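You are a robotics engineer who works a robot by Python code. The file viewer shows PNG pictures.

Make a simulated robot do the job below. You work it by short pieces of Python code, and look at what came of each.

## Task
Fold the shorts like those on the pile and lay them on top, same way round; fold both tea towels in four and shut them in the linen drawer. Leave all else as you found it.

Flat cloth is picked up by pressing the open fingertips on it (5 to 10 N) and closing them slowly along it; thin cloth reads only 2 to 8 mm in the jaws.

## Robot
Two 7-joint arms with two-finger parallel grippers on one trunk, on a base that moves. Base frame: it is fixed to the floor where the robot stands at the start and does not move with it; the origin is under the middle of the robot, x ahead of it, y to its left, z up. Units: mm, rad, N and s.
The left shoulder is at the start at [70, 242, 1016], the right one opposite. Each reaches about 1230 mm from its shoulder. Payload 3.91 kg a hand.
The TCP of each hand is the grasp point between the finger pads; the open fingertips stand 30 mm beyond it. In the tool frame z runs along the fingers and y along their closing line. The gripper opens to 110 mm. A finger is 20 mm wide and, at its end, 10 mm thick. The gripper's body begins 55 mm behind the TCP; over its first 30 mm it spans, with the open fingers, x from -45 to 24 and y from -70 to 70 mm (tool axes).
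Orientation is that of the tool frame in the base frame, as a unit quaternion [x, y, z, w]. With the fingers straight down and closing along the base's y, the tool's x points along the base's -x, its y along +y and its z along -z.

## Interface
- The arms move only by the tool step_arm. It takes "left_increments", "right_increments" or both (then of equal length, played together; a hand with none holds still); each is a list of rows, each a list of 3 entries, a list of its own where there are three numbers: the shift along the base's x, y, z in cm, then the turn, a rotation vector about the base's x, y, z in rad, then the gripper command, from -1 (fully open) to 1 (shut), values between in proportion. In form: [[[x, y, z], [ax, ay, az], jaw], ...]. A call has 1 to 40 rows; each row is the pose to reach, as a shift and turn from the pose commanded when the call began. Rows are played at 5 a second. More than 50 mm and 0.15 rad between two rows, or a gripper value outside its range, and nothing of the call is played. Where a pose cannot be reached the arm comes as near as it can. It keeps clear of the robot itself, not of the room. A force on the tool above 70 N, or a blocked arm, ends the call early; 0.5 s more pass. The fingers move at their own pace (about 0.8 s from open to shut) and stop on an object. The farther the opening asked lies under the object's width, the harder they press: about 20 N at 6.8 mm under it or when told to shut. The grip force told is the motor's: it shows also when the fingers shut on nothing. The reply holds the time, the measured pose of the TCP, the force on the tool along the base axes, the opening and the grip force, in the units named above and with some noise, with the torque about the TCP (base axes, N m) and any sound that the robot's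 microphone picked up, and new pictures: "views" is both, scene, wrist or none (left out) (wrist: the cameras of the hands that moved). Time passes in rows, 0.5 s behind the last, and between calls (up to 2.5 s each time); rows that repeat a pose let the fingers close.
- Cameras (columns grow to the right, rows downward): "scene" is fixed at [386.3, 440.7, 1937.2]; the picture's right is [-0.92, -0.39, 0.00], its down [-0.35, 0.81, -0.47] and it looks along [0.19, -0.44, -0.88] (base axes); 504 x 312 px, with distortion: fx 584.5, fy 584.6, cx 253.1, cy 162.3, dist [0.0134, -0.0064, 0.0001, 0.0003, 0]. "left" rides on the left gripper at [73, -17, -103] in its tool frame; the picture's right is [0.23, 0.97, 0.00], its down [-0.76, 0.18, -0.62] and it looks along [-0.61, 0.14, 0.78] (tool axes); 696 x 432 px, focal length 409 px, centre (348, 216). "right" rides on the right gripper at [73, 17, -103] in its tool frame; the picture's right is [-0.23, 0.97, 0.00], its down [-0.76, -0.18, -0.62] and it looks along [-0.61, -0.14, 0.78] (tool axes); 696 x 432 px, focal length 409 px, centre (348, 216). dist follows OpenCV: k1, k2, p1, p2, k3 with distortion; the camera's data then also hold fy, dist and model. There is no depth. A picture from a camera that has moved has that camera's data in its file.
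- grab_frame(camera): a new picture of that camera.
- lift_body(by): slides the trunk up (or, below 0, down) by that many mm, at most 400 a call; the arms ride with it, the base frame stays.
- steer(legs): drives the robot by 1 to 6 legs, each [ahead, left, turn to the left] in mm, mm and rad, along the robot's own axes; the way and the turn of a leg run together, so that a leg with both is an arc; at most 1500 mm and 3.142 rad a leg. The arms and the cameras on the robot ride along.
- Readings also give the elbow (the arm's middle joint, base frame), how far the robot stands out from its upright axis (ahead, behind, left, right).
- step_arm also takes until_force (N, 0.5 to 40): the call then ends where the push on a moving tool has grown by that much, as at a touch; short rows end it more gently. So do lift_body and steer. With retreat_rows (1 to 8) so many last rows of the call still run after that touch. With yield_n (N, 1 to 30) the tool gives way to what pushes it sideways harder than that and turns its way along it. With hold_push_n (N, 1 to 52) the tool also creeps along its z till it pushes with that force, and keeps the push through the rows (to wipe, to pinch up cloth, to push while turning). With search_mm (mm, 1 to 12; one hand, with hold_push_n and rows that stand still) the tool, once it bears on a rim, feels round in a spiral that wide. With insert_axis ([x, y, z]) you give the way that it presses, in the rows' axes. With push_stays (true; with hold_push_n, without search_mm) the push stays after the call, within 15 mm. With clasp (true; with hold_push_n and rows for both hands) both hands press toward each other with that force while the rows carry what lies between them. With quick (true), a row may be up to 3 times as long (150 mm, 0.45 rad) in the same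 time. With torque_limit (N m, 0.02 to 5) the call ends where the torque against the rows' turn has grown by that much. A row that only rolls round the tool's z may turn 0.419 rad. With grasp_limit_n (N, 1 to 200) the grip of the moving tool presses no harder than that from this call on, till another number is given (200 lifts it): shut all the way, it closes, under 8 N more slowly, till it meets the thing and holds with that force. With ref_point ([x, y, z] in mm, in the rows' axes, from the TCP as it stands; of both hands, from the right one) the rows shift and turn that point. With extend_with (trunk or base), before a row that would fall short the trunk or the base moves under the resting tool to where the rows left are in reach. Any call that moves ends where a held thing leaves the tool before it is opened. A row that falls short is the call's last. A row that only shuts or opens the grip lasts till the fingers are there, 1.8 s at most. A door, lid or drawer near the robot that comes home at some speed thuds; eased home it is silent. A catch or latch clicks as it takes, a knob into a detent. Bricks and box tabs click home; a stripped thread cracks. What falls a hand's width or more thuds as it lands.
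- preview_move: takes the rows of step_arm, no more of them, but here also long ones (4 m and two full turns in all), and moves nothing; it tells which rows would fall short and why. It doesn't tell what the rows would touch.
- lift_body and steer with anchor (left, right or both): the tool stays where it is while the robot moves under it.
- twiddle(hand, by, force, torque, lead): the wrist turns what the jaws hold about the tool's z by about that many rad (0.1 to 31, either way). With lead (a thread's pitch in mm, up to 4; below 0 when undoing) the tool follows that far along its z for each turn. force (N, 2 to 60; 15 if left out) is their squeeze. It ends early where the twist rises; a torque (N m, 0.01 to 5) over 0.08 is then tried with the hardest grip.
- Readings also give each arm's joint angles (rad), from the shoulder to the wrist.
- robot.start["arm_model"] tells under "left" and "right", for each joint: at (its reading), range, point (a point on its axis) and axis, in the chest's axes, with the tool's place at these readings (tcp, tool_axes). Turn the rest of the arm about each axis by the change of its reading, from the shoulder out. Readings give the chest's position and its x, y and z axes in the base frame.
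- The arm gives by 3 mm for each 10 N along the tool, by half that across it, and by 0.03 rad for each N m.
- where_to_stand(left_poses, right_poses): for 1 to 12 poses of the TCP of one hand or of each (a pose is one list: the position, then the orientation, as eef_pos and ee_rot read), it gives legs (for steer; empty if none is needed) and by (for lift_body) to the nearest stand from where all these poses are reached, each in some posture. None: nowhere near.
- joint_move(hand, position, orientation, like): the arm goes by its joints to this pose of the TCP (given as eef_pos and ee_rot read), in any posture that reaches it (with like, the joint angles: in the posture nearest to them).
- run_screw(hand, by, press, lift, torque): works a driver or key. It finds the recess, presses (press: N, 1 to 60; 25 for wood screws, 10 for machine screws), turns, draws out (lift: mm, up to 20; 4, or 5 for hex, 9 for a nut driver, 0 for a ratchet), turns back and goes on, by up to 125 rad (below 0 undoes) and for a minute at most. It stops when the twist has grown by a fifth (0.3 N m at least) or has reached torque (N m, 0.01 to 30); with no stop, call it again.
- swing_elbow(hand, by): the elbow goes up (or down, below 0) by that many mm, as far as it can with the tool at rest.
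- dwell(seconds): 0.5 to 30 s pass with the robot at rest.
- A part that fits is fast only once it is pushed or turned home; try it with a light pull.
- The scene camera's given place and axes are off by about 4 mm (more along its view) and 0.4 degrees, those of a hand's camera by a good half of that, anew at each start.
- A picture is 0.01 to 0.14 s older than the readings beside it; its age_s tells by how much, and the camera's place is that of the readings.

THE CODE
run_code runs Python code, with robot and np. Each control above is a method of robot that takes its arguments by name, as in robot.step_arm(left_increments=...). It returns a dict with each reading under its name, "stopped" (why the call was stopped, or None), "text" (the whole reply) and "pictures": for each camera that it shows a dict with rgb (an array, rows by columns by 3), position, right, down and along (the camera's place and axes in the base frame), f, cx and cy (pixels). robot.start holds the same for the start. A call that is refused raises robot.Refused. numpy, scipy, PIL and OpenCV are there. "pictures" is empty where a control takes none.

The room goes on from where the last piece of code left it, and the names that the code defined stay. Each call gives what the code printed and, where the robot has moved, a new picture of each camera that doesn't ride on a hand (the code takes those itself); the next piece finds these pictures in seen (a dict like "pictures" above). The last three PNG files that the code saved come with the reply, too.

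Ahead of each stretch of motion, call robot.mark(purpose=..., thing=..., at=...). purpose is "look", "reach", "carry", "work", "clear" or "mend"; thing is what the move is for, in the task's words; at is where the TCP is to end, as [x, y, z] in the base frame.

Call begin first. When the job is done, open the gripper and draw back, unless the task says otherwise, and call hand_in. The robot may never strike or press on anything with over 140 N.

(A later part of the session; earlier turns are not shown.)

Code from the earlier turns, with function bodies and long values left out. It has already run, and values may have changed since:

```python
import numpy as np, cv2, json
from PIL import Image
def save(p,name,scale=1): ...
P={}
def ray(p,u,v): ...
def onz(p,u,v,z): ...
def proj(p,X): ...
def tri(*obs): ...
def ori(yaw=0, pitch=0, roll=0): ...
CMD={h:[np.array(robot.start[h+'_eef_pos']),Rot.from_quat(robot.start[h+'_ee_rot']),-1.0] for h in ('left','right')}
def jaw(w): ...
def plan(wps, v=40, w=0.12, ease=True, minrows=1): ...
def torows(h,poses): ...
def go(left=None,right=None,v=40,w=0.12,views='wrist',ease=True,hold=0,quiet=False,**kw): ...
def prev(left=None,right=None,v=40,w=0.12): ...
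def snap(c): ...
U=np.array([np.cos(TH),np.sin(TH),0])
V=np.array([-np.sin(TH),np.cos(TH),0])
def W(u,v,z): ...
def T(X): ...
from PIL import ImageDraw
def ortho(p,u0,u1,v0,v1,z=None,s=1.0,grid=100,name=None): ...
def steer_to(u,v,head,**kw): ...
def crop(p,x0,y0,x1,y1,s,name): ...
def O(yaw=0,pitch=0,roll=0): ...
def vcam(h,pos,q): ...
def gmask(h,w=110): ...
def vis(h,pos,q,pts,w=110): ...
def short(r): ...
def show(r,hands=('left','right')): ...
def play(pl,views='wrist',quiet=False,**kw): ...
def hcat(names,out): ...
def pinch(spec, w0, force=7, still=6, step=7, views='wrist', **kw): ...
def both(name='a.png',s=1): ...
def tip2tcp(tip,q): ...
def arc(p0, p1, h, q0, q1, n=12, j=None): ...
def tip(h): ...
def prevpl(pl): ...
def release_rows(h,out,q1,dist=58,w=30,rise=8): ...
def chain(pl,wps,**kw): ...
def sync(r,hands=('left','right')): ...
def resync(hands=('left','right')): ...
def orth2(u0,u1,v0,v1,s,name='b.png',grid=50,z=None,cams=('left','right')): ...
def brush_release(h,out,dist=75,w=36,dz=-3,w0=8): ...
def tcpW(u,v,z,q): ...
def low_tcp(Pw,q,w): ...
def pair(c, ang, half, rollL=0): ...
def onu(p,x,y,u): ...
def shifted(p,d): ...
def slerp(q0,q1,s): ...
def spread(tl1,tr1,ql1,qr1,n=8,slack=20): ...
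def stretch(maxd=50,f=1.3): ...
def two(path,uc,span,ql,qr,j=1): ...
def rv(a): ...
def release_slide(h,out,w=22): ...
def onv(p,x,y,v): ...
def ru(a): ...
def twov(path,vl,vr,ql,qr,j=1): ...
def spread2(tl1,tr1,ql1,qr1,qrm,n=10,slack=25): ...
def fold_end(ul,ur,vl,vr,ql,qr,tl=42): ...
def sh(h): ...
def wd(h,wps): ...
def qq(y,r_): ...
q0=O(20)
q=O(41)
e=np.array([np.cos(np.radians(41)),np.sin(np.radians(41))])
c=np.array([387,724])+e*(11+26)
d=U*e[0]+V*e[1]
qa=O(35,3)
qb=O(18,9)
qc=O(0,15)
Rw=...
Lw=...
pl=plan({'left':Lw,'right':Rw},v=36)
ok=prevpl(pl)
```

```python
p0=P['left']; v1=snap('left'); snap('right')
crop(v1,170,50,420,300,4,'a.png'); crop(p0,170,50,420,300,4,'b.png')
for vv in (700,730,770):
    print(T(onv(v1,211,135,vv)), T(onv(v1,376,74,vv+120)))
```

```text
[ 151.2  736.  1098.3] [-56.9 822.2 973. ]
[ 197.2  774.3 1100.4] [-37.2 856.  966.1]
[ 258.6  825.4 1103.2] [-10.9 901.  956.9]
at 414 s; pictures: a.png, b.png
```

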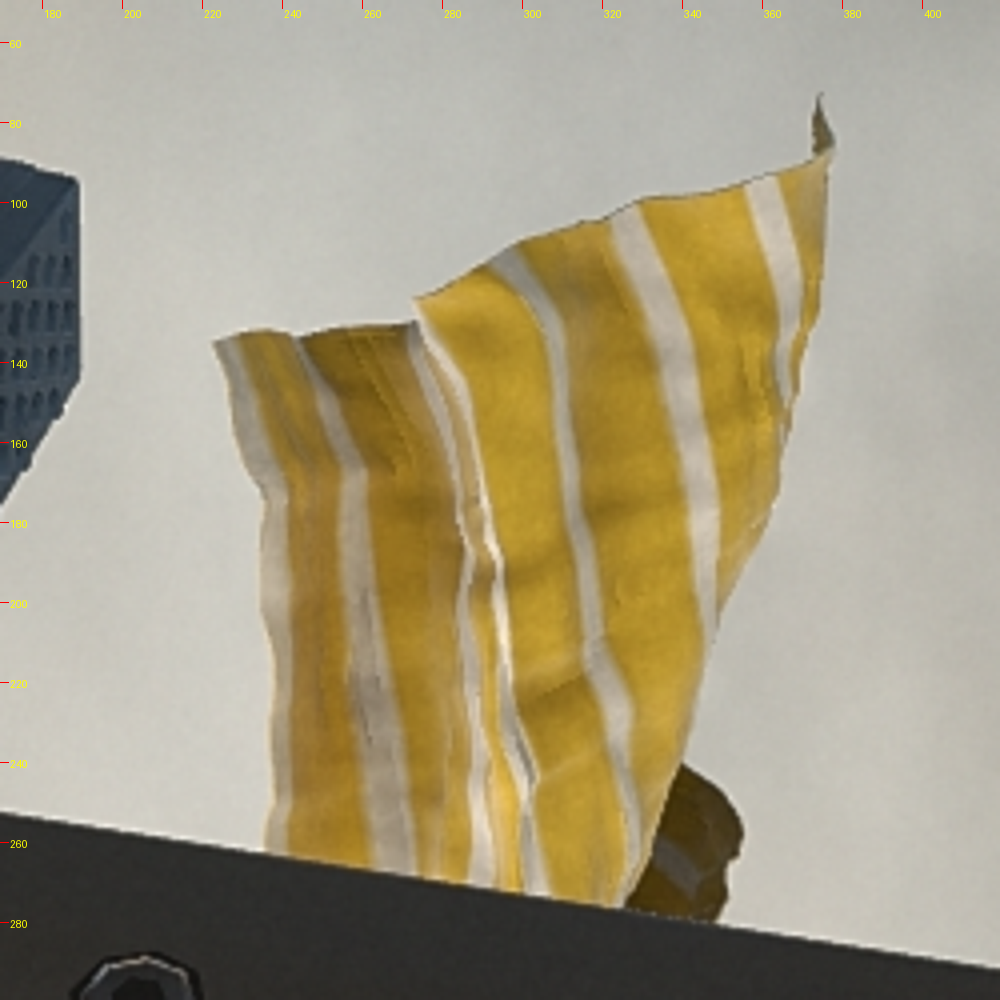

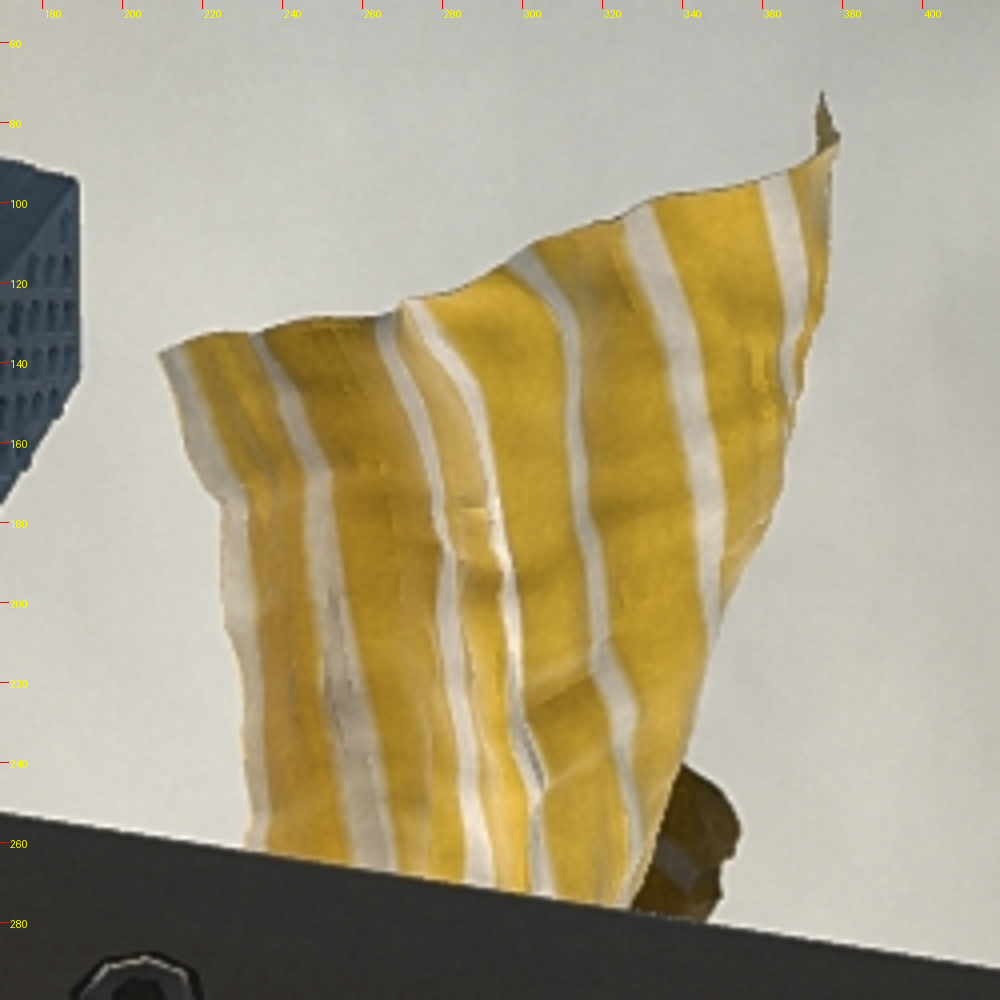

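```python
v1=snap('left'); crop(v1,190,100,290,200,8,'c.png')
Lw=[(W(-60,450,1095),O(-25,66),jaw(70)),(W(90,490,1100),O(0,72),jaw(44))]
pl=plan({'left':Lw},v=34); ok=prevpl(pl); print(wd('left',Lw))
if ok:
    robot.mark(purpose='reach',thing='yellow tea towel second corner',at=list(map(float,W(120,690,1110))))
    pl['left']+=[pl['left'][-1]]
    r=play(pl); v2=P['left']; snap('right'); both('a.png')
```

```text
every row is in reach
[427, 421, 422, 432, 459, 493, 532, 575]
t 419.4 stopped: None []
  left T [  89.9  489.6 1100.8] F [0.0, -1.0, -0.7] w 45.6 gf 0.1 elbT [-395.2  395.1 1080. ] q [0.852, 0.232, -1.571, 2.135, -0.436, -1.881, 1.429]
at 420 s; pictures: scene, c.png, a.png
```

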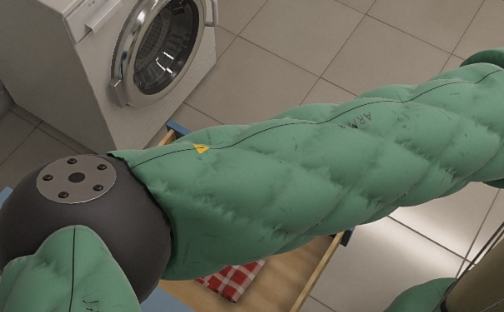

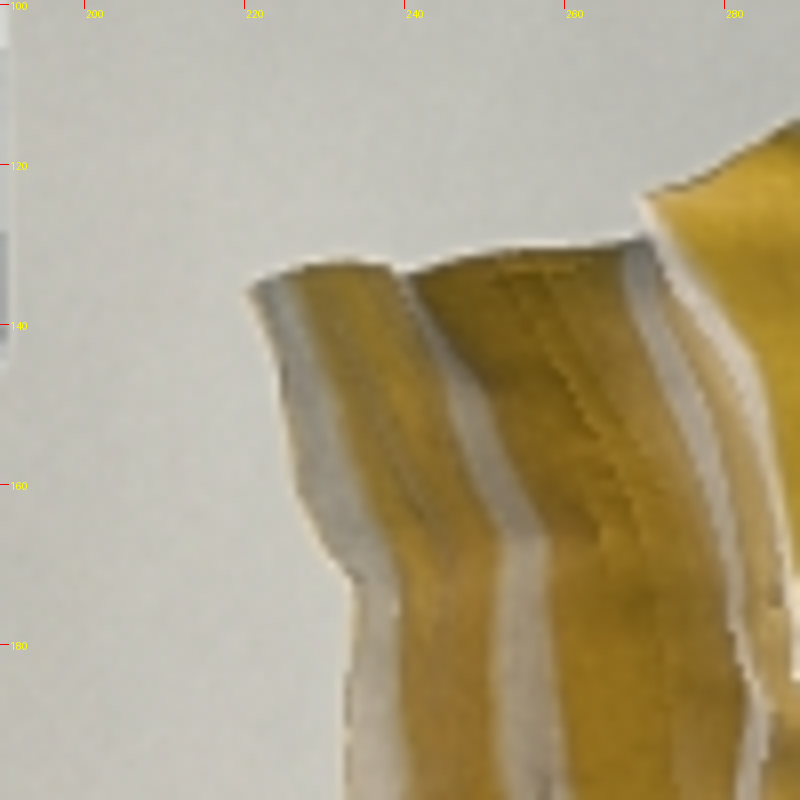

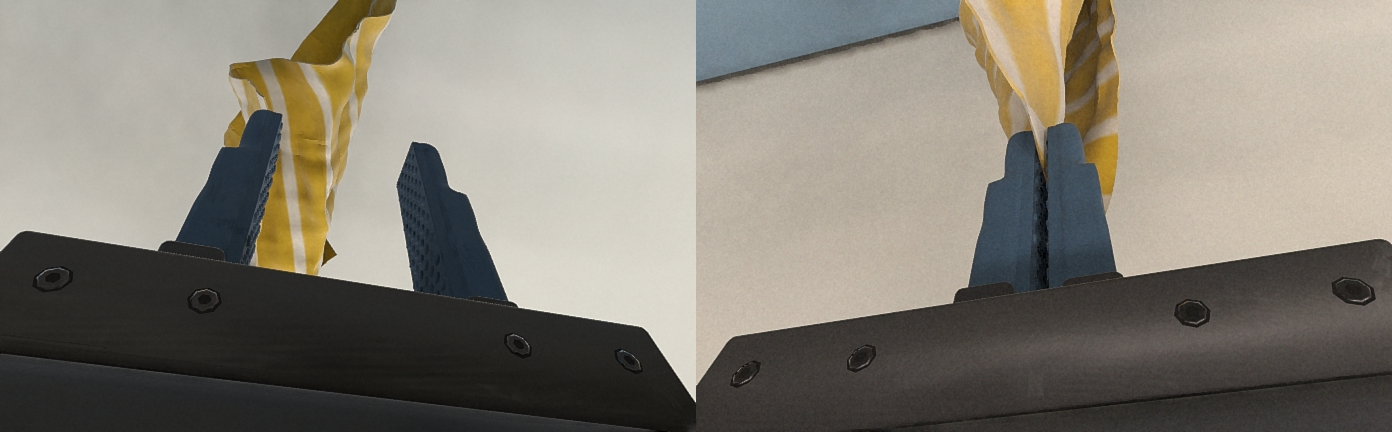

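```python
v2=snap('left')
def epi(pa,pts,pb,x0,y0,x1,y1,s,name,d0=300,d1=800):
    crop(pb,x0,y0,x1,y1,s,'/tmp/e.bmp'); I=Image.open('/tmp/e.bmp').convert('RGB'); d=ImageDraw.Draw(I)
    cols=[(255,0,0),(0,200,0),(0,0,255),(255,0,255),(0,255,255)]
    for k,(x,y) in enumerate(pts):
        o,dd=ray(pa,x,y); L=[proj(pb,o+dd*t) for t in np.linspace(d0,d1,40)]
        d.line([((a[0]-x0+.5)*s,(a[1]-y0+.5)*s) for a in L],fill=cols[k%5],width=1)
    I.save(name)
epi(v1,[(220.5,135.5),(239.5,133.5),(268,130),(233,172)],v2,200,20,400,180,6,'a.png')
crop(v2,200,20,400,180,6,'b.png')
```

```text
Traceback (most recent call last):
  File "code124", line 9, in <module>
    epi(v1,[(220.5,135.5),(239.5,133.5),(268,130),(233,172)],v2,200,20,400,180,6,'a.png')
    ~~~^^^^^^^^^^^^^^^^^^^^^^^^^^^^^^^^^^^^^^^^^^^^^^^^^^^^^^^^^^^^^^^^^^^^^^^^^^^^^^^^^^
  File "code124", line 7, in epi
    d.line([((a[0]-x0+.5)*s,(a[1]-y0+.5)*s) for a in L],fill=cols[k%5],width=1)
                             ~^^^
IndexError: index 1 is out of bounds for axis 0 with size 1
at 420 s; pictures: none, as the robot has not moved
```

```python
def epi(pa,pts,pb,x0,y0,x1,y1,s,name,d0=300,d1=800):
    crop(pb,x0,y0,x1,y1,s,'/tmp/e.bmp'); I=Image.open('/tmp/e.bmp').convert('RGB'); d=ImageDraw.Draw(I)
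    cols=[(255,0,0),(0,200,0),(0,0,255),(255,0,255),(0,255,255)]
    for k,(x,y) in enumerate(pts):
        o,dd=ray(pa,x,y); L=[np.ravel(proj(pb,o+dd*t)) for t in np.linspace(d0,d1,40)]
        d.line([((a[0]-x0+.5)*s,(a[1]-y0+.5)*s) for a in L],fill=cols[k%5],width=1)
    I.save(name)
epi(v1,[(220.5,135.5),(239.5,133.5),(268,130),(233,172)],v2,200,20,400,180,6,'a.png')
crop(v2,210,40,310,160,8,'b.png')
```

```text
at 420 s; pictures: a.png, b.png
```

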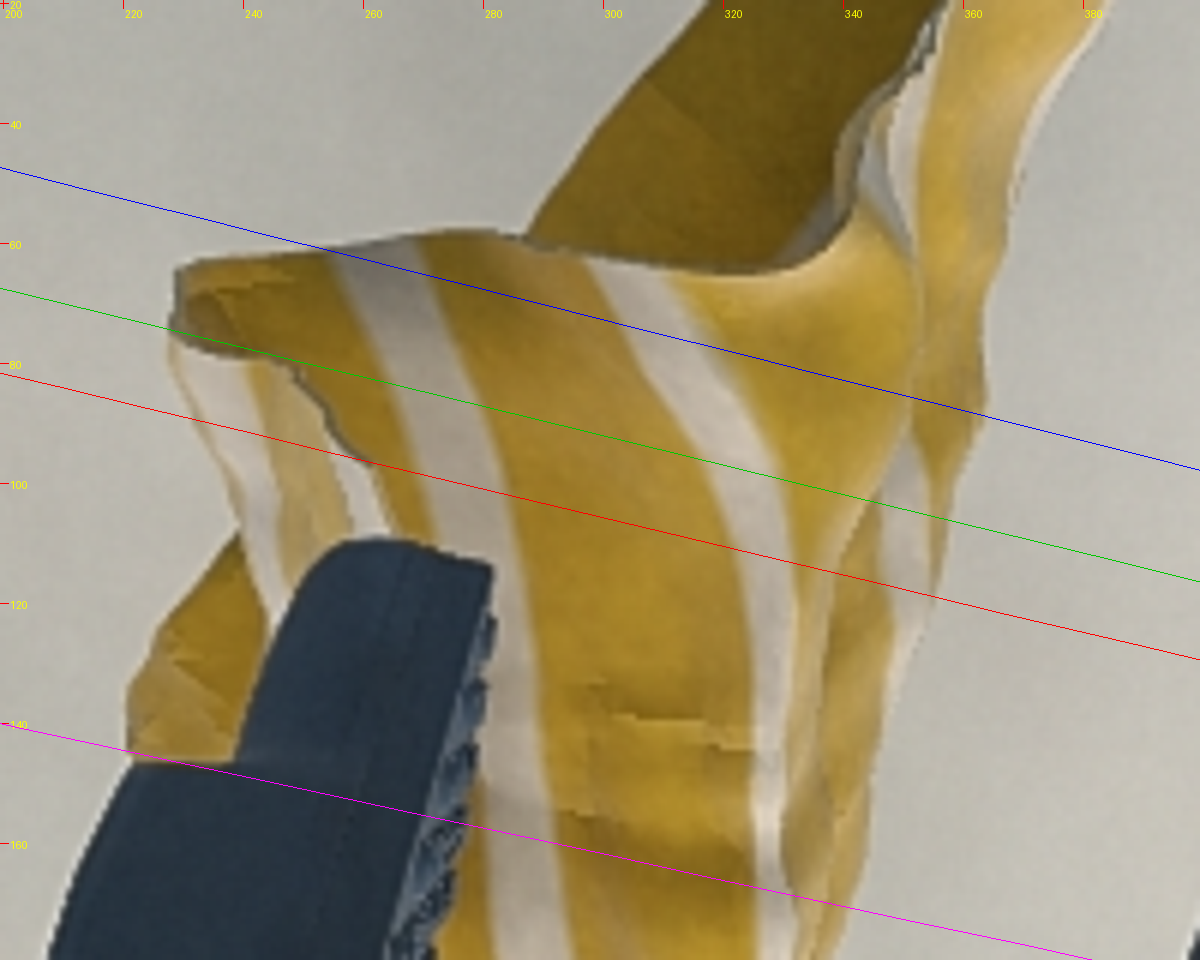

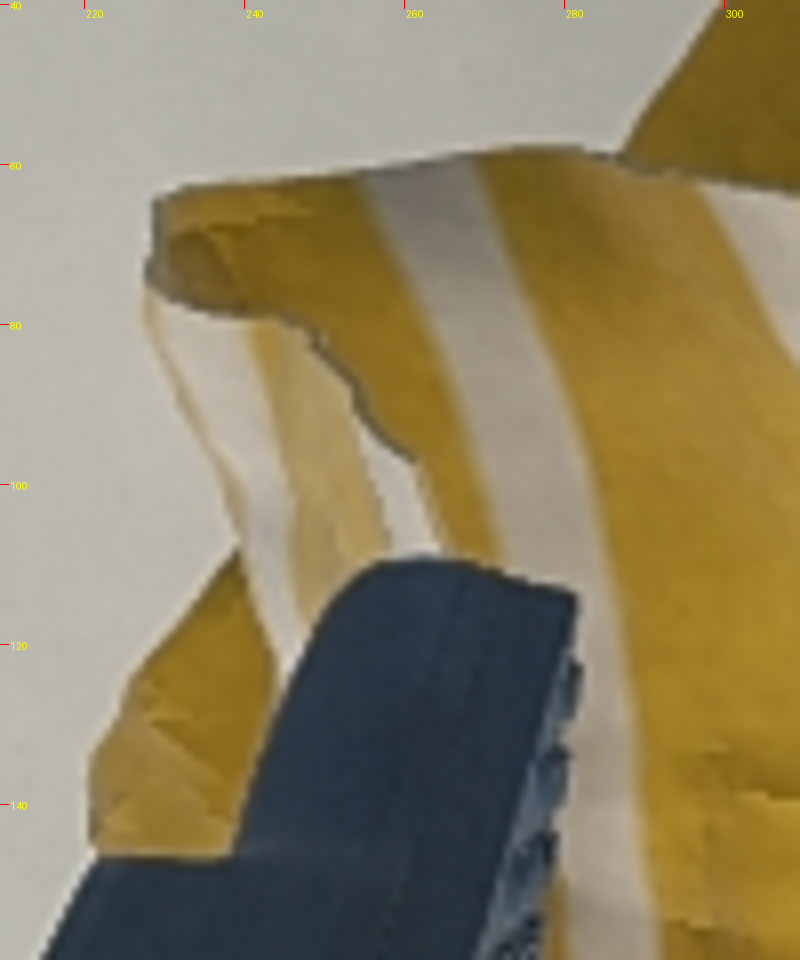

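```python
for a,b in [((220.5,135.5),(261,96.5)),((226,133.3),(254,90)),((239,133.5),(240,79)),((241.5,133.3),(229,75)),((268,130),(254,61)),((270,124),(310,65))]:
    X,e=tri((v1,*a),(v2,*b)); print(a,b,T(X),np.round(e,1))
print(T(tip('right')))
```

```text
(220.5, 135.5) (261, 96.5) [ 137.2  633.3 1091.5] [0. 0.]
(226, 133.3) (254, 90) [ 143.1  643.5 1088.9] [0.7 0.7]
(239, 133.5) (240, 79) [ 156.8  670.  1086.5] [0.4 0.4]
(241.5, 133.3) (229, 75) [ 166.1  679.8 1086. ] [0.5 0.5]
(268, 130) (254, 61) [ 154.6  711.3 1074.9] [0.1 0.1]
(270, 124) (310, 65) [ 111.6  680.2 1067.9] [0.3 0.3]
[ 100.  770. 1530.]
at 420 s; pictures: none, as the robot has not moved
```

```python
qg=O(-27,90); f=np.array([np.sin(np.radians(27)),np.cos(np.radians(27))])
g=np.array([147,657]); pre=g-f*62
Lw=[(tcpW(pre[0],pre[1],1103,qg),qg,jaw(38))]
pl=plan({'left':Lw},v=24); ok=prevpl(pl)
if ok:
    robot.mark(purpose='reach',thing='yellow tea towel second corner',at=list(map(float,tcpW(g[0],g[1],1103,qg))))
    pl['left']+=[pl['left'][-1]]
    r=play(pl); v3=P['left']
    I=Image.fromarray(v3['rgb']).resize((1392,864),Image.BICUBIC); d=ImageDraw.Draw(I)
    for X,c in [(W(137.2,633.3,1091.5),'red'),(W(156.8,670,1086.5),'green'),(W(147,657,1103),'blue')]:
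        x,y=np.ravel(proj(v3,X))*2+1; d.ellipse([x-4,y-4,x+4,y+4],outline=c,width=2)
    I.save('a.png')
```

```text
every row is in reach
t 421.5 stopped: None []
  left T [ 105.2  574.2 1103.5] F [0.0, -1.5, -1.2] w 39.8 gf 0.1 elbT [-480.2  423.1 1149. ] q [0.998, 0.393, -1.676, 2.04, -0.634, -1.227, 1.602]
at 422 s; pictures: scene, a.png
```

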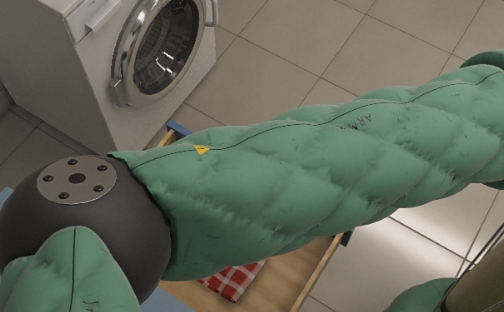

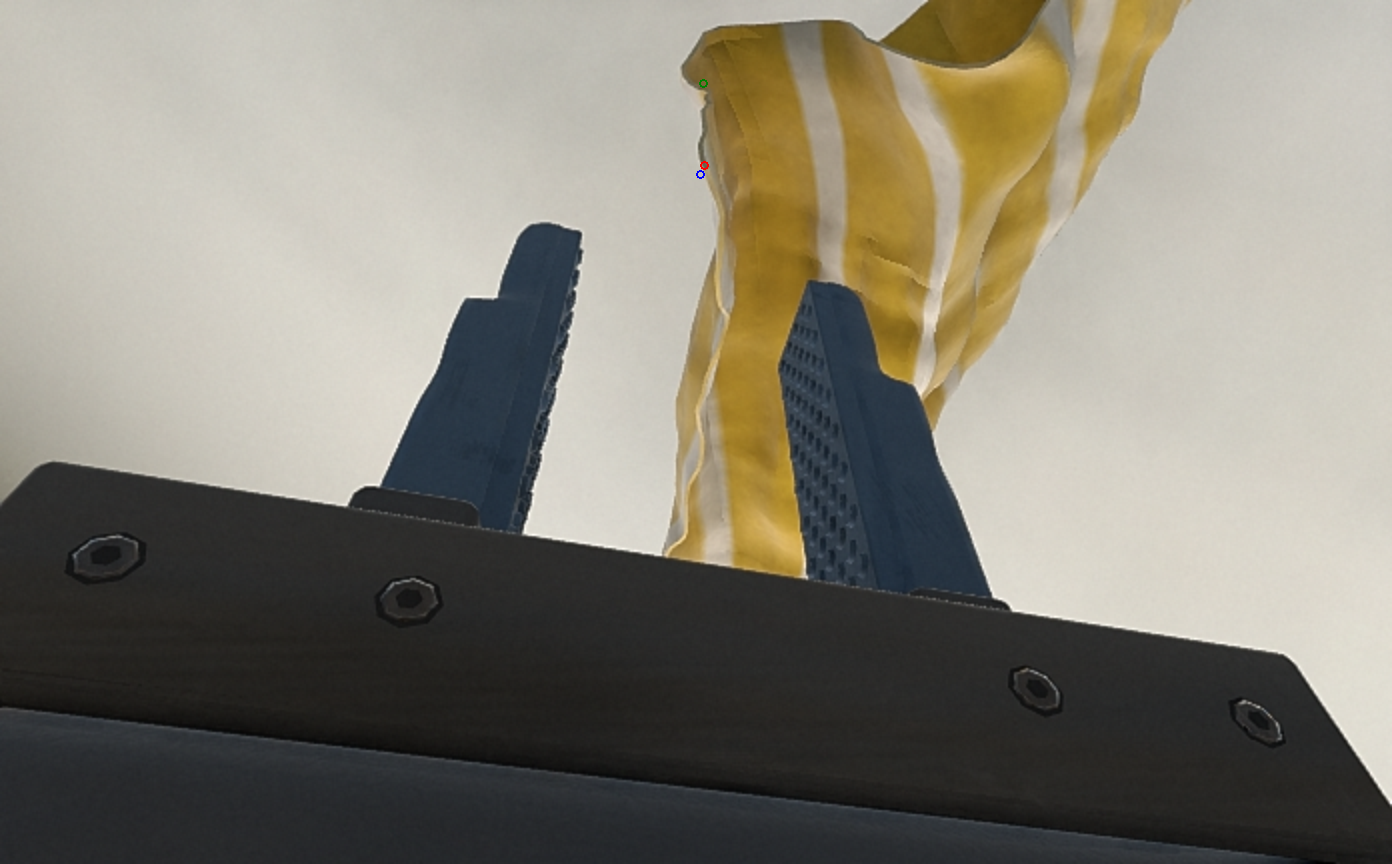

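```python
g=np.array([145,658])
pl=plan({'left':[(tcpW(g[0],g[1],1104,qg),qg,jaw(38))]},v=20)
pl['left']+=[(pl['left'][-1][0],qg,j) for j in (jaw(38),jaw(22),1,1,1)]
r=play(pl); snap('right'); both('a.png')
```

```text
t 424.4 stopped: None []
  left T [ 131.4  631.  1104.6] F [-0.1, -1.8, -1.1] w 2.0 gf 19.6 elbT [-453.6  439.9 1161. ] q [1.033, 0.342, -1.648, 1.916, -0.6, -1.15, 1.634]
   left_mean force : [-0.02, -1.66, -1.04]
   right_mean force : [-0.16, -0.03, -0.53]
at 425 s; pictures: scene, a.png
```

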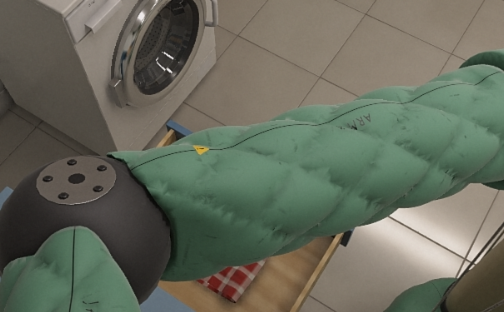

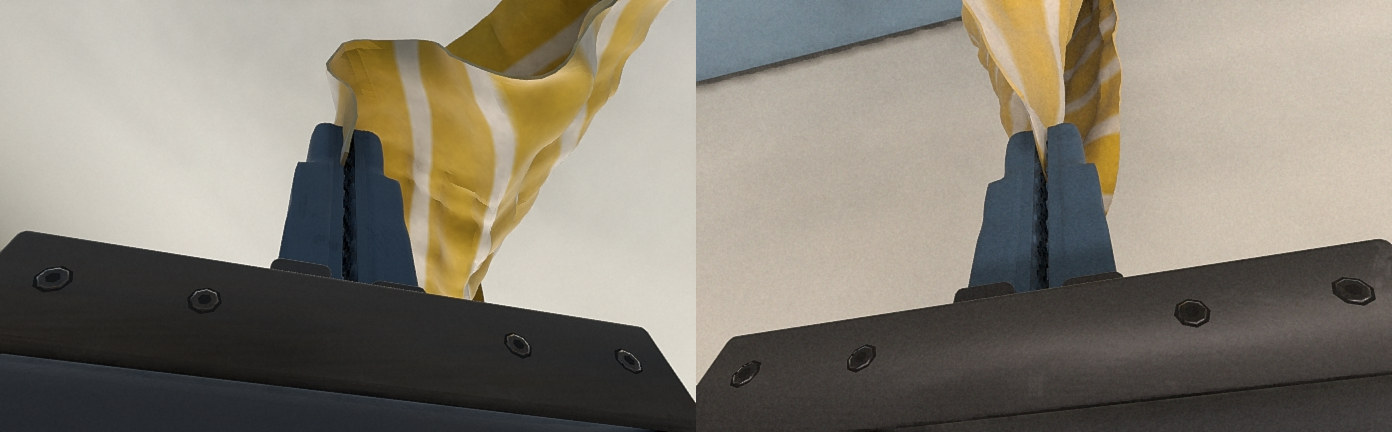

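```python
ql=O(0,15); qr=O(0,-10)
Lw,Rw=spread(W(100,395,1200),W(100,820,1200),ql,qr,n=8,slack=20)
pl=plan({'left':Lw,'right':Rw},v=32,w=0.11); ok=prevpl(pl); print(wd('left',Lw),wd('right',Rw))
if ok:
    robot.mark(purpose='work',thing='yellow tea towel',at=list(map(float,Lw[-1][0])))
    r=play(pl,views=None)
    if not (r['stopped'] or short(r)):
        r=stretch(60); print(T(tip('left')),T(tip('right')))
    snap('left');snap('right'); both('a.png')
```

```text
every row is in reach
[634, 605, 580, 559, 542, 529, 520, 515, 514, 516, 521, 529] [805, 819, 831, 840, 848, 854, 859, 863, 866]
t 429.7 stopped: None []
  left T [  99.   387.4 1229.4] F [0.0, 0.2, 0.1] w 2.0 gf 20.1 elbT [-343.9  510.4 1275. ] q [1.265, 0.136, -1.375, 2.236, 1.154, -1.993, 1.95]
  right T [  99.3  825.7 1228.6] F [0.5, -0.4, 0.3] w 2.7 gf 20.7 elbT [ 427.8  470.8 1407. ] q [1.513, 0.548, -1.484, 1.356, 1.63, -1.737, 0.815]
t 431.9 stopped: stopped in row 8 (left hand): the force on the tool changed by as much as was asked; the commanded pose now lies on the row's line, as far along as the tool got []
  left T [  98.6  372.2 1229.4] F [0.1, 0.8, -0.1] w 2.0 gf 19.6 elbT [-347.9  527.8 1359. ] q [1.433, 0.145, -1.503, 2.258, 1.253, -1.833, 2.054]
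  right T [  98.4  839.4 1228.9] F [0.1, -1.1, -0.1] w 2.7 gf 20.1 elbT [ 417.7  476.2 1408. ] q [1.517, 0.527, -1.485, 1.309, 1.627, -1.738, 0.791]
   stopped in row 8 (left hand) : the force on the tool changed by as much as was asked; the commanded pose now lies on the row's line, as far along as the tool got
span 453.9762762482363
[  98.4  380.  1200.4] [  98.5  834.  1199.4]
at 433 s; pictures: scene, a.png
```

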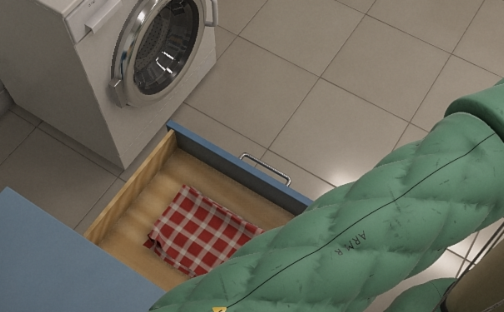

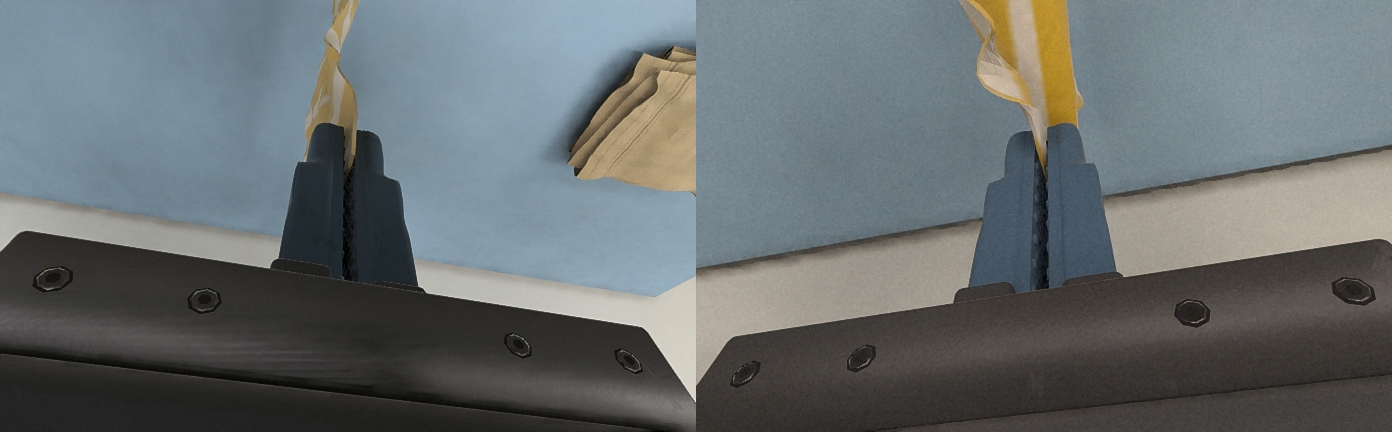

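```python
vl,vr=307,758
Lw,Rw=twov([(100,1160),(100,1145),(140,1090),(270,1000),(440,935),(390,958),(340,962)],vl,vr,ql,qr)
pl=plan({'left':Lw,'right':Rw},v=26); ok=prevpl(pl); print(wd('left',Lw),wd('right',Rw))
if ok:
    robot.mark(purpose='work',thing='yellow tea towel',at=list(map(float,Lw[-1][0])))
    r=play(pl); both('a.png'); orth2(100,500,230,850,1.4,'b.png',z=824)
```

```text
left hand would fall short: row 19, 20, 21, 22, 23 (row 19: the arm would meet the robot's body; short by 17.0 mm and 0.0 rad; another posture of the arm reaches the last pose; with extend_with the robot looks for a place from which the rows are in reach)
[499, 482, 492, 517, 547, 579, 613, 647, 682, 717, 753, 789, 826, 807, 772, 737] [846, 813, 806, 808, 811, 815, 820, 827, 836, 845, 855, 867, 881, 874, 861, 853]
at 433 s; pictures: scene
```

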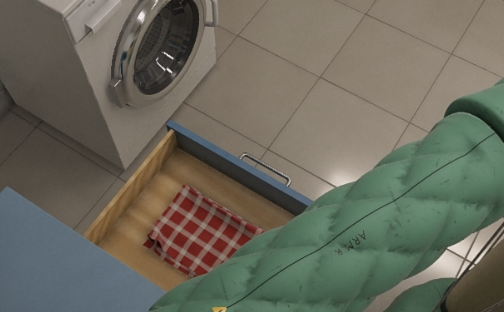

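```python
for du,pt in [(0,5),(-30,15),(-30,8),(-50,10)]:
    ql_=O(0,pt)
    path=[(100+du,1160),(100+du,1145),(140+du,1090),(270+du,1000),(440+du,935),(390+du,958),(340+du,962)]
    Lw,Rw=twov(path,vl,vr,ql_,qr)
    pl=plan({'left':Lw,'right':Rw},v=26); print(du,pt); prevpl(pl)
```

```text
0 5
left hand would fall short: row 20, 21, 22 (row 20: the arm would meet the robot's body; short by 26.0 mm and 0.0 rad; another posture of the arm reaches the last pose; with extend_with the robot looks for a place from which the rows are in reach)
-30 15
left hand would fall short: row 20, 21, 22 (row 20: the arm would meet the robot's body; short by 15.0 mm and 0.0 rad; another posture of the arm reaches the last pose; with extend_with the robot looks for a place from which the rows are in reach)
-30 8
left hand would fall short: row 21 (row 21: the arm would meet the robot's body; short by 23.0 mm and 0.0 rad; another posture of the arm reaches the last pose; with extend_with the robot looks for a place from which the rows are in reach)
-50 10
every row is in reach
at 433 s; pictures: scene
```

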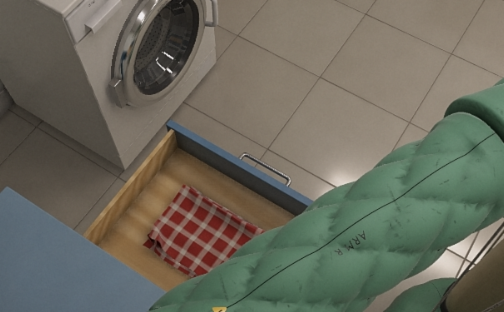

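```python
qe=O(90,0,-75)
for uc in (212,230):
    Rw=[(W(uc+20,600,1080),O(45,0,-10),jaw(40)),(W(uc+26,400,1010),O(92,0,-25),jaw(40)),(tcpW(uc+6,300,885,O(90,0,-50)),O(90,0,-50),jaw(40)),(tcpW(uc,268,824,qe),qe,jaw(40)),(tcpW(uc,321,823,qe),qe,jaw(40))]
    Lw=[(W(-150,450,1100),O(-60,12),-1)]*5
    pl=plan({'left':Lw,'right':Rw},v=40,w=0.14); print(len(pl['right'])); prevpl(pl)
```

```text
25
every row is in reach
25
every row is in reach
at 433 s; pictures: scene
```

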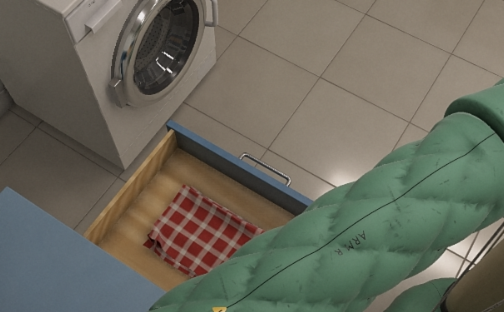

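```python
du=-55; ql=O(0,10)
path=[(100+du,1162),(100+du,1145),(140+du,1090),(270+du,1000),(440+du,935),(390+du,958),(340+du,962)]
Lw,Rw=twov(path,vl,vr,ql,qr)
pl=plan({'left':Lw,'right':Rw},v=26); ok=prevpl(pl)
if ok:
    robot.mark(purpose='work',thing='yellow tea towel',at=list(map(float,Lw[-1][0])))
    r=play(pl); both('a.png'); orth2(50,450,230,850,1.4,'b.png',z=824)
```

```text
every row is in reach
t 439.5 stopped: None []
  left T [285.4 301.9 991.7] F [0.0, 0.7, 0.2] w 2.0 gf 19.9 elbT [-166.1  478.9 1240. ] q [1.215, -0.197, -1.834, 1.838, 1.026, -1.576, 2.11]
  right T [285.8 763.4 991.2] F [0.5, -0.5, 0.1] w 2.7 gf 19.7 elbT [ 540.6  374.4 1311. ] q [1.265, 0.801, -1.557, 1.428, 1.478, -1.473, 0.628]
at 440 s; pictures: scene, a.png, b.png
```

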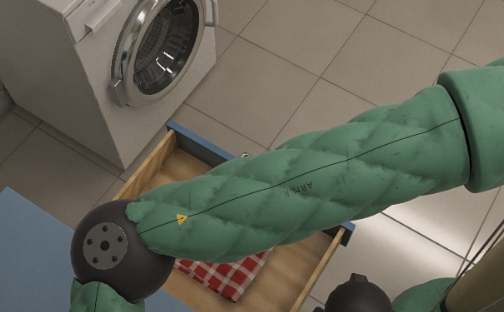

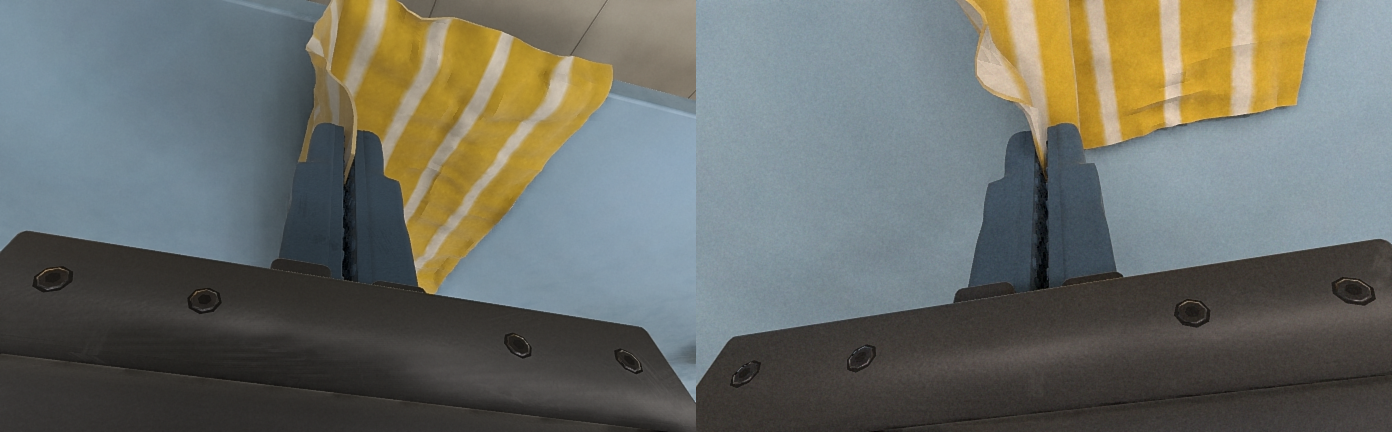

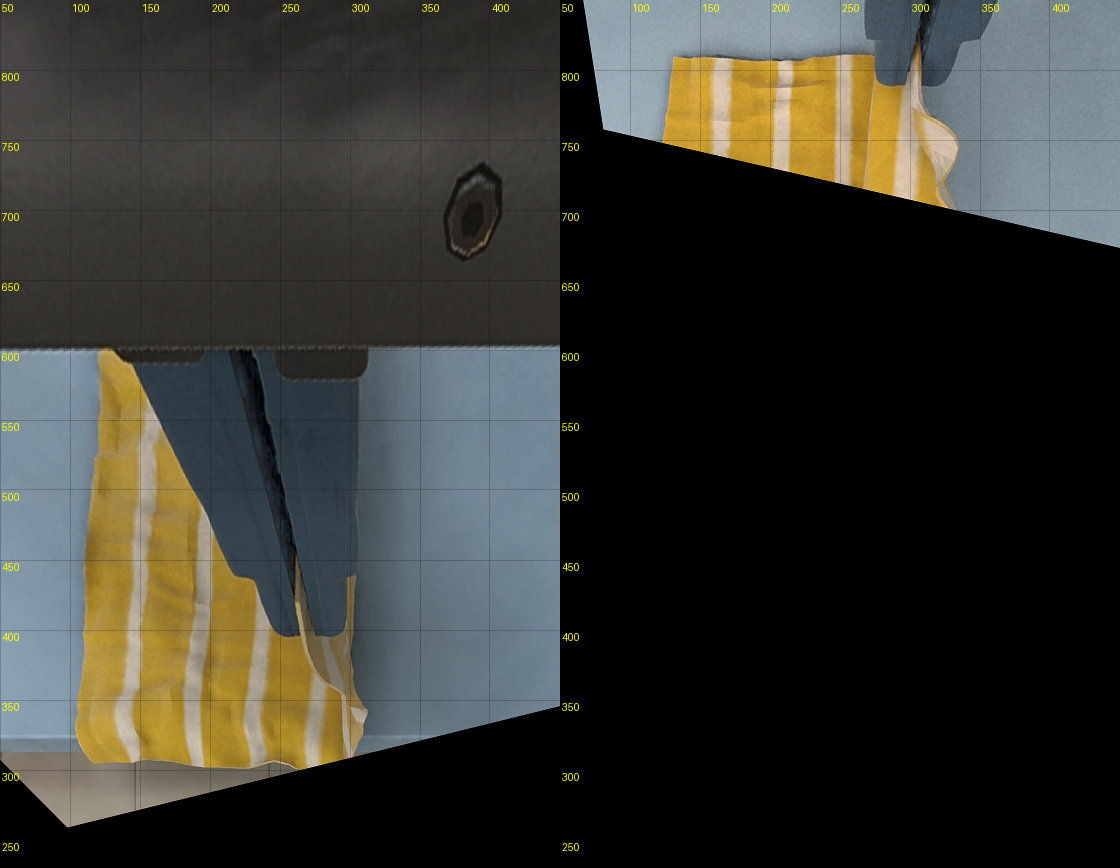

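```python
Lw,Rw=fold_end(139,173,313,765,ql,qr)
pl=plan({'left':Lw,'right':Rw},v=20); ok=prevpl(pl)
if ok:
    robot.mark(purpose='work',thing='yellow tea towel',at=list(map(float,Lw[-1][0])))
    r=play(pl); both('a.png'); orth2(50,400,250,870,1.5,'b.png',z=826)
```

```text
every row is in reach
t 443.5 stopped: None []
  left T [119.9 307.1 859.1] F [0.2, -0.2, -0.1] w 2.0 gf 20.4 elbT [-477.2  394.2 1109. ] q [0.922, 0.382, -1.937, 2.082, 0.195, -0.829, 2.21]
  right T [153.8 770.1 859.2] F [0.2, -1.6, 0.9] w 2.7 gf 19.8 elbT [ 333.2  478.  1250. ] q [1.236, 0.356, -1.861, 1.131, 1.117, -1.754, 0.974]
at 444 s; pictures: scene, a.png, b.png
```

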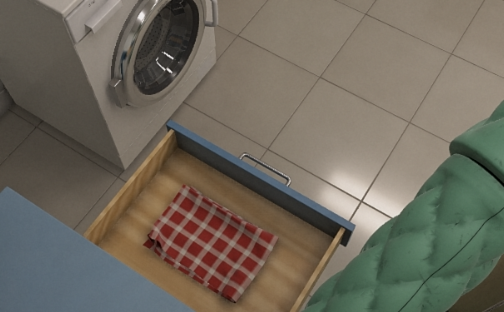

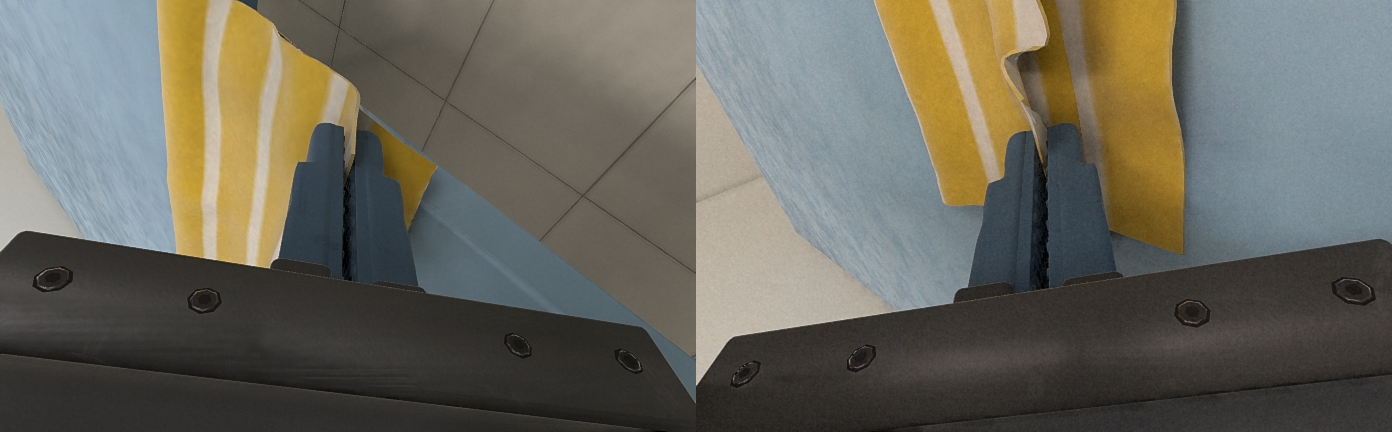

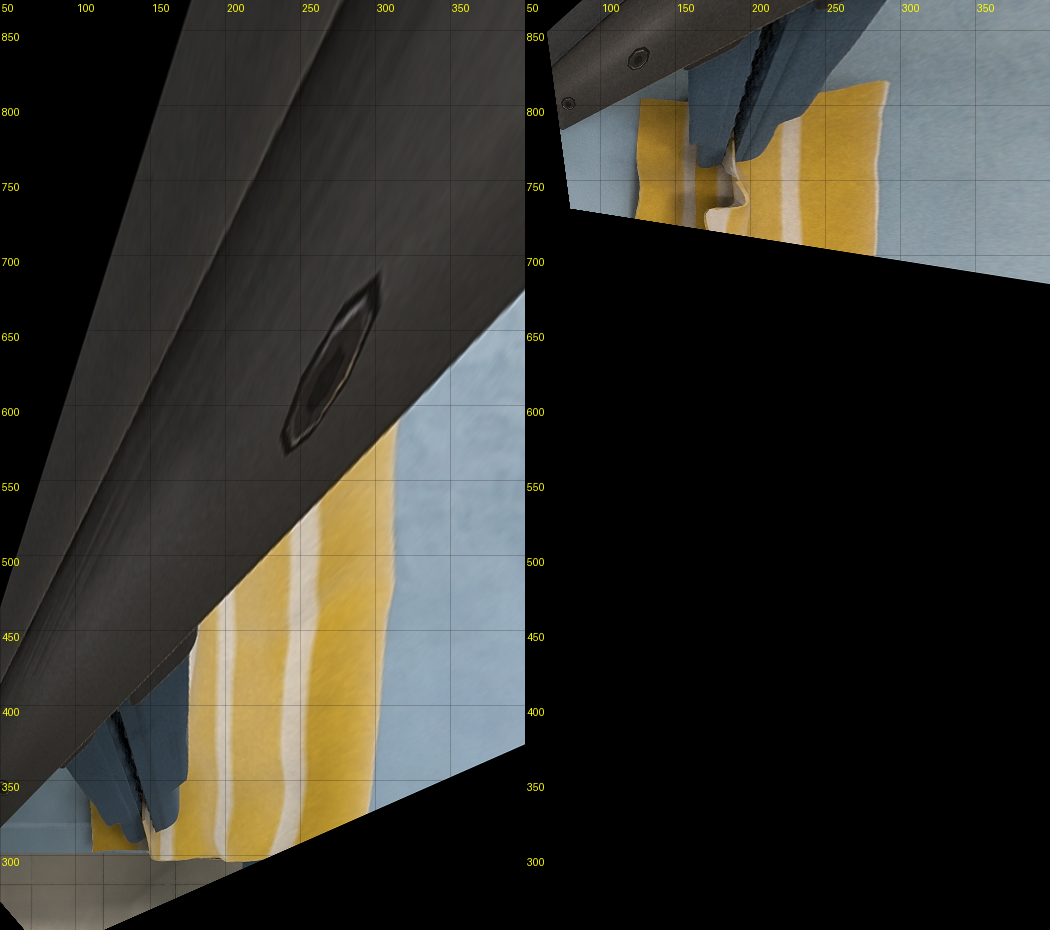

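```python
pL,pR=P['left'],P['right']
print(T(pL['position']),T(pR['position']))
crop(pL,140,0,460,280,3.2,'a.png'); crop(pR,160,0,510,280,3.2,'b.png')
for nm,(x,y) in {'s1':(337,100),'s2':(272,70),'s3':(216,50),'fold':(160,50),'corner':(437,166)}.items():
    print(nm,[tuple(T(onz(pL,x,y,z))[:2].round()) for z in (824,830,840,850)])
```

```text
[ 74.5 217.6 937.1] [ 65.  716.1 932.1]
s1 [(np.float64(161.0), np.float64(308.0)), (np.float64(157.0), np.float64(303.0)), (np.float64(149.0), np.float64(295.0)), (np.float64(141.0), np.float64(287.0))]
s2 [(np.float64(201.0), np.float64(317.0)), (np.float64(194.0), np.float64(312.0)), (np.float64(183.0), np.float64(303.0)), (np.float64(172.0), np.float64(294.0))]
s3 [(np.float64(243.0), np.float64(330.0)), (np.float64(234.0), np.float64(324.0)), (np.float64(219.0), np.float64(314.0)), (np.float64(204.0), np.float64(304.0))]
fold [(np.float64(301.0), np.float64(361.0)), (np.float64(289.0), np.float64(353.0)), (np.float64(269.0), np.float64(341.0)), (np.float64(249.0), np.float64(328.0))]
corner [(np.float64(112.0), np.float64(304.0)), (np.float64(110.0), np.float64(299.0)), (np.float64(107.0), np.float64(292.0)), (np.float64(103.0), np.float64(284.0))]
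at 444 s; pictures: a.png, b.png
```

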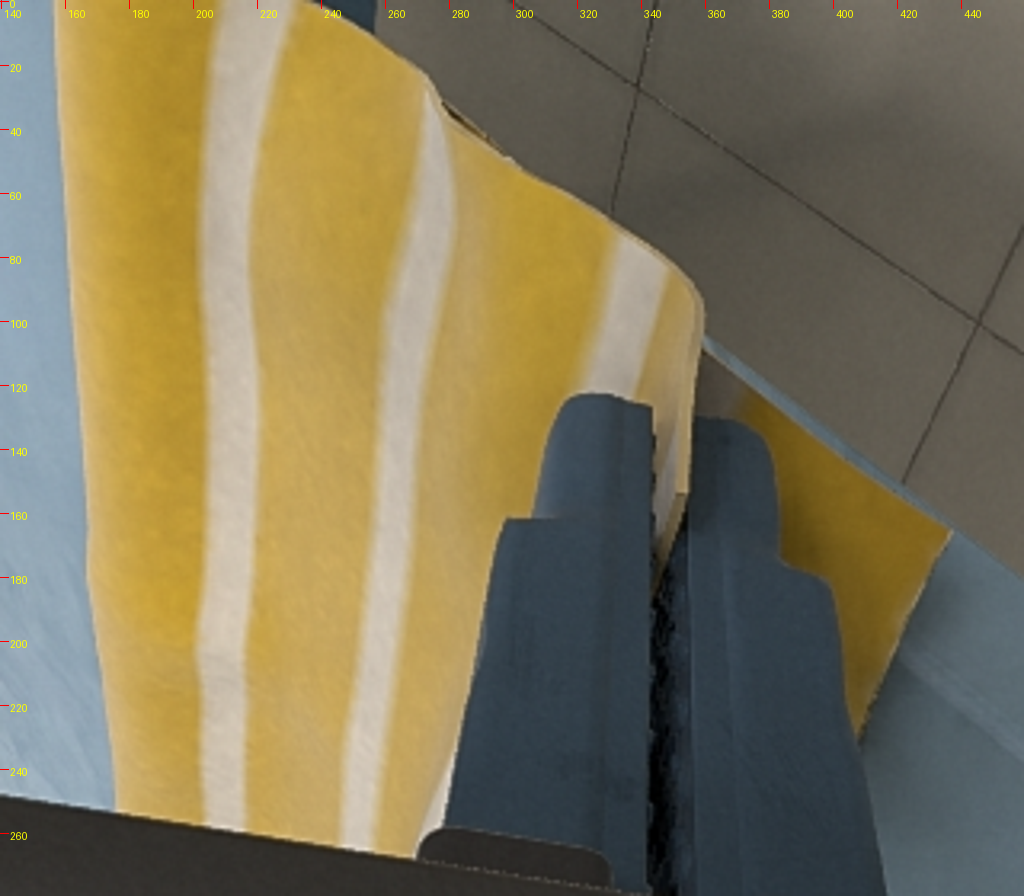

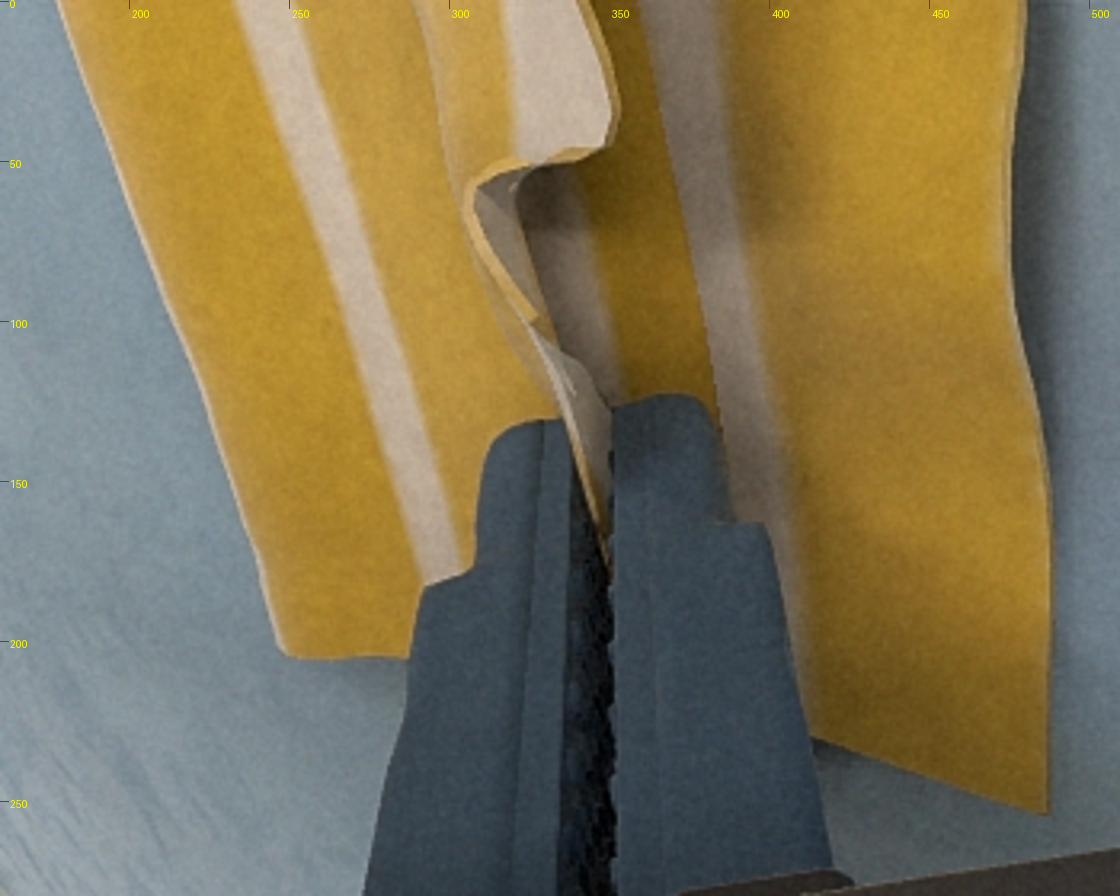

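```python
pl={h:release_slide(h,-U,w=24) for h in ('left','right')}
Lw=[(W(60,320,960),ru(25)*ql,jaw(40)),(W(-40,400,1100),O(-65,10),jaw(70))]
Rw=[(W(100,765,965),ru(25)*qr,jaw(40)),(W(190,600,1090),O(30,-5,-8),jaw(40))]
pl=chain(pl,{'left':Lw,'right':Rw},v=36,w=0.13); ok=prevpl(pl)
if ok:
    robot.mark(purpose='clear',thing='yellow tea towel',at=list(map(float,Rw[-1][0])))
    r=play(pl); both('a.png'); orth2(50,400,250,870,1.5,'b.png',z=826)
```

```text
every row is in reach
t 448.2 stopped: None []
  left T [ -38.6  399.3 1100. ] F [0.3, -0.3, 0.3] w 70.0 gf 0.1 elbT [-483.7  491.5 1550. ] q [1.847, 0.387, -2.175, 2.353, 1.232, -0.927, 0.899]
  right T [ 191.4  600.4 1090. ] F [0.2, -0.3, 0.0] w 40.5 gf 0.0 elbT [ 584.8  341.4 1365.9] q [1.396, 0.92, -1.649, 2.023, 1.306, -1.569, 0.59]
at 448 s; pictures: scene, a.png, b.png
```

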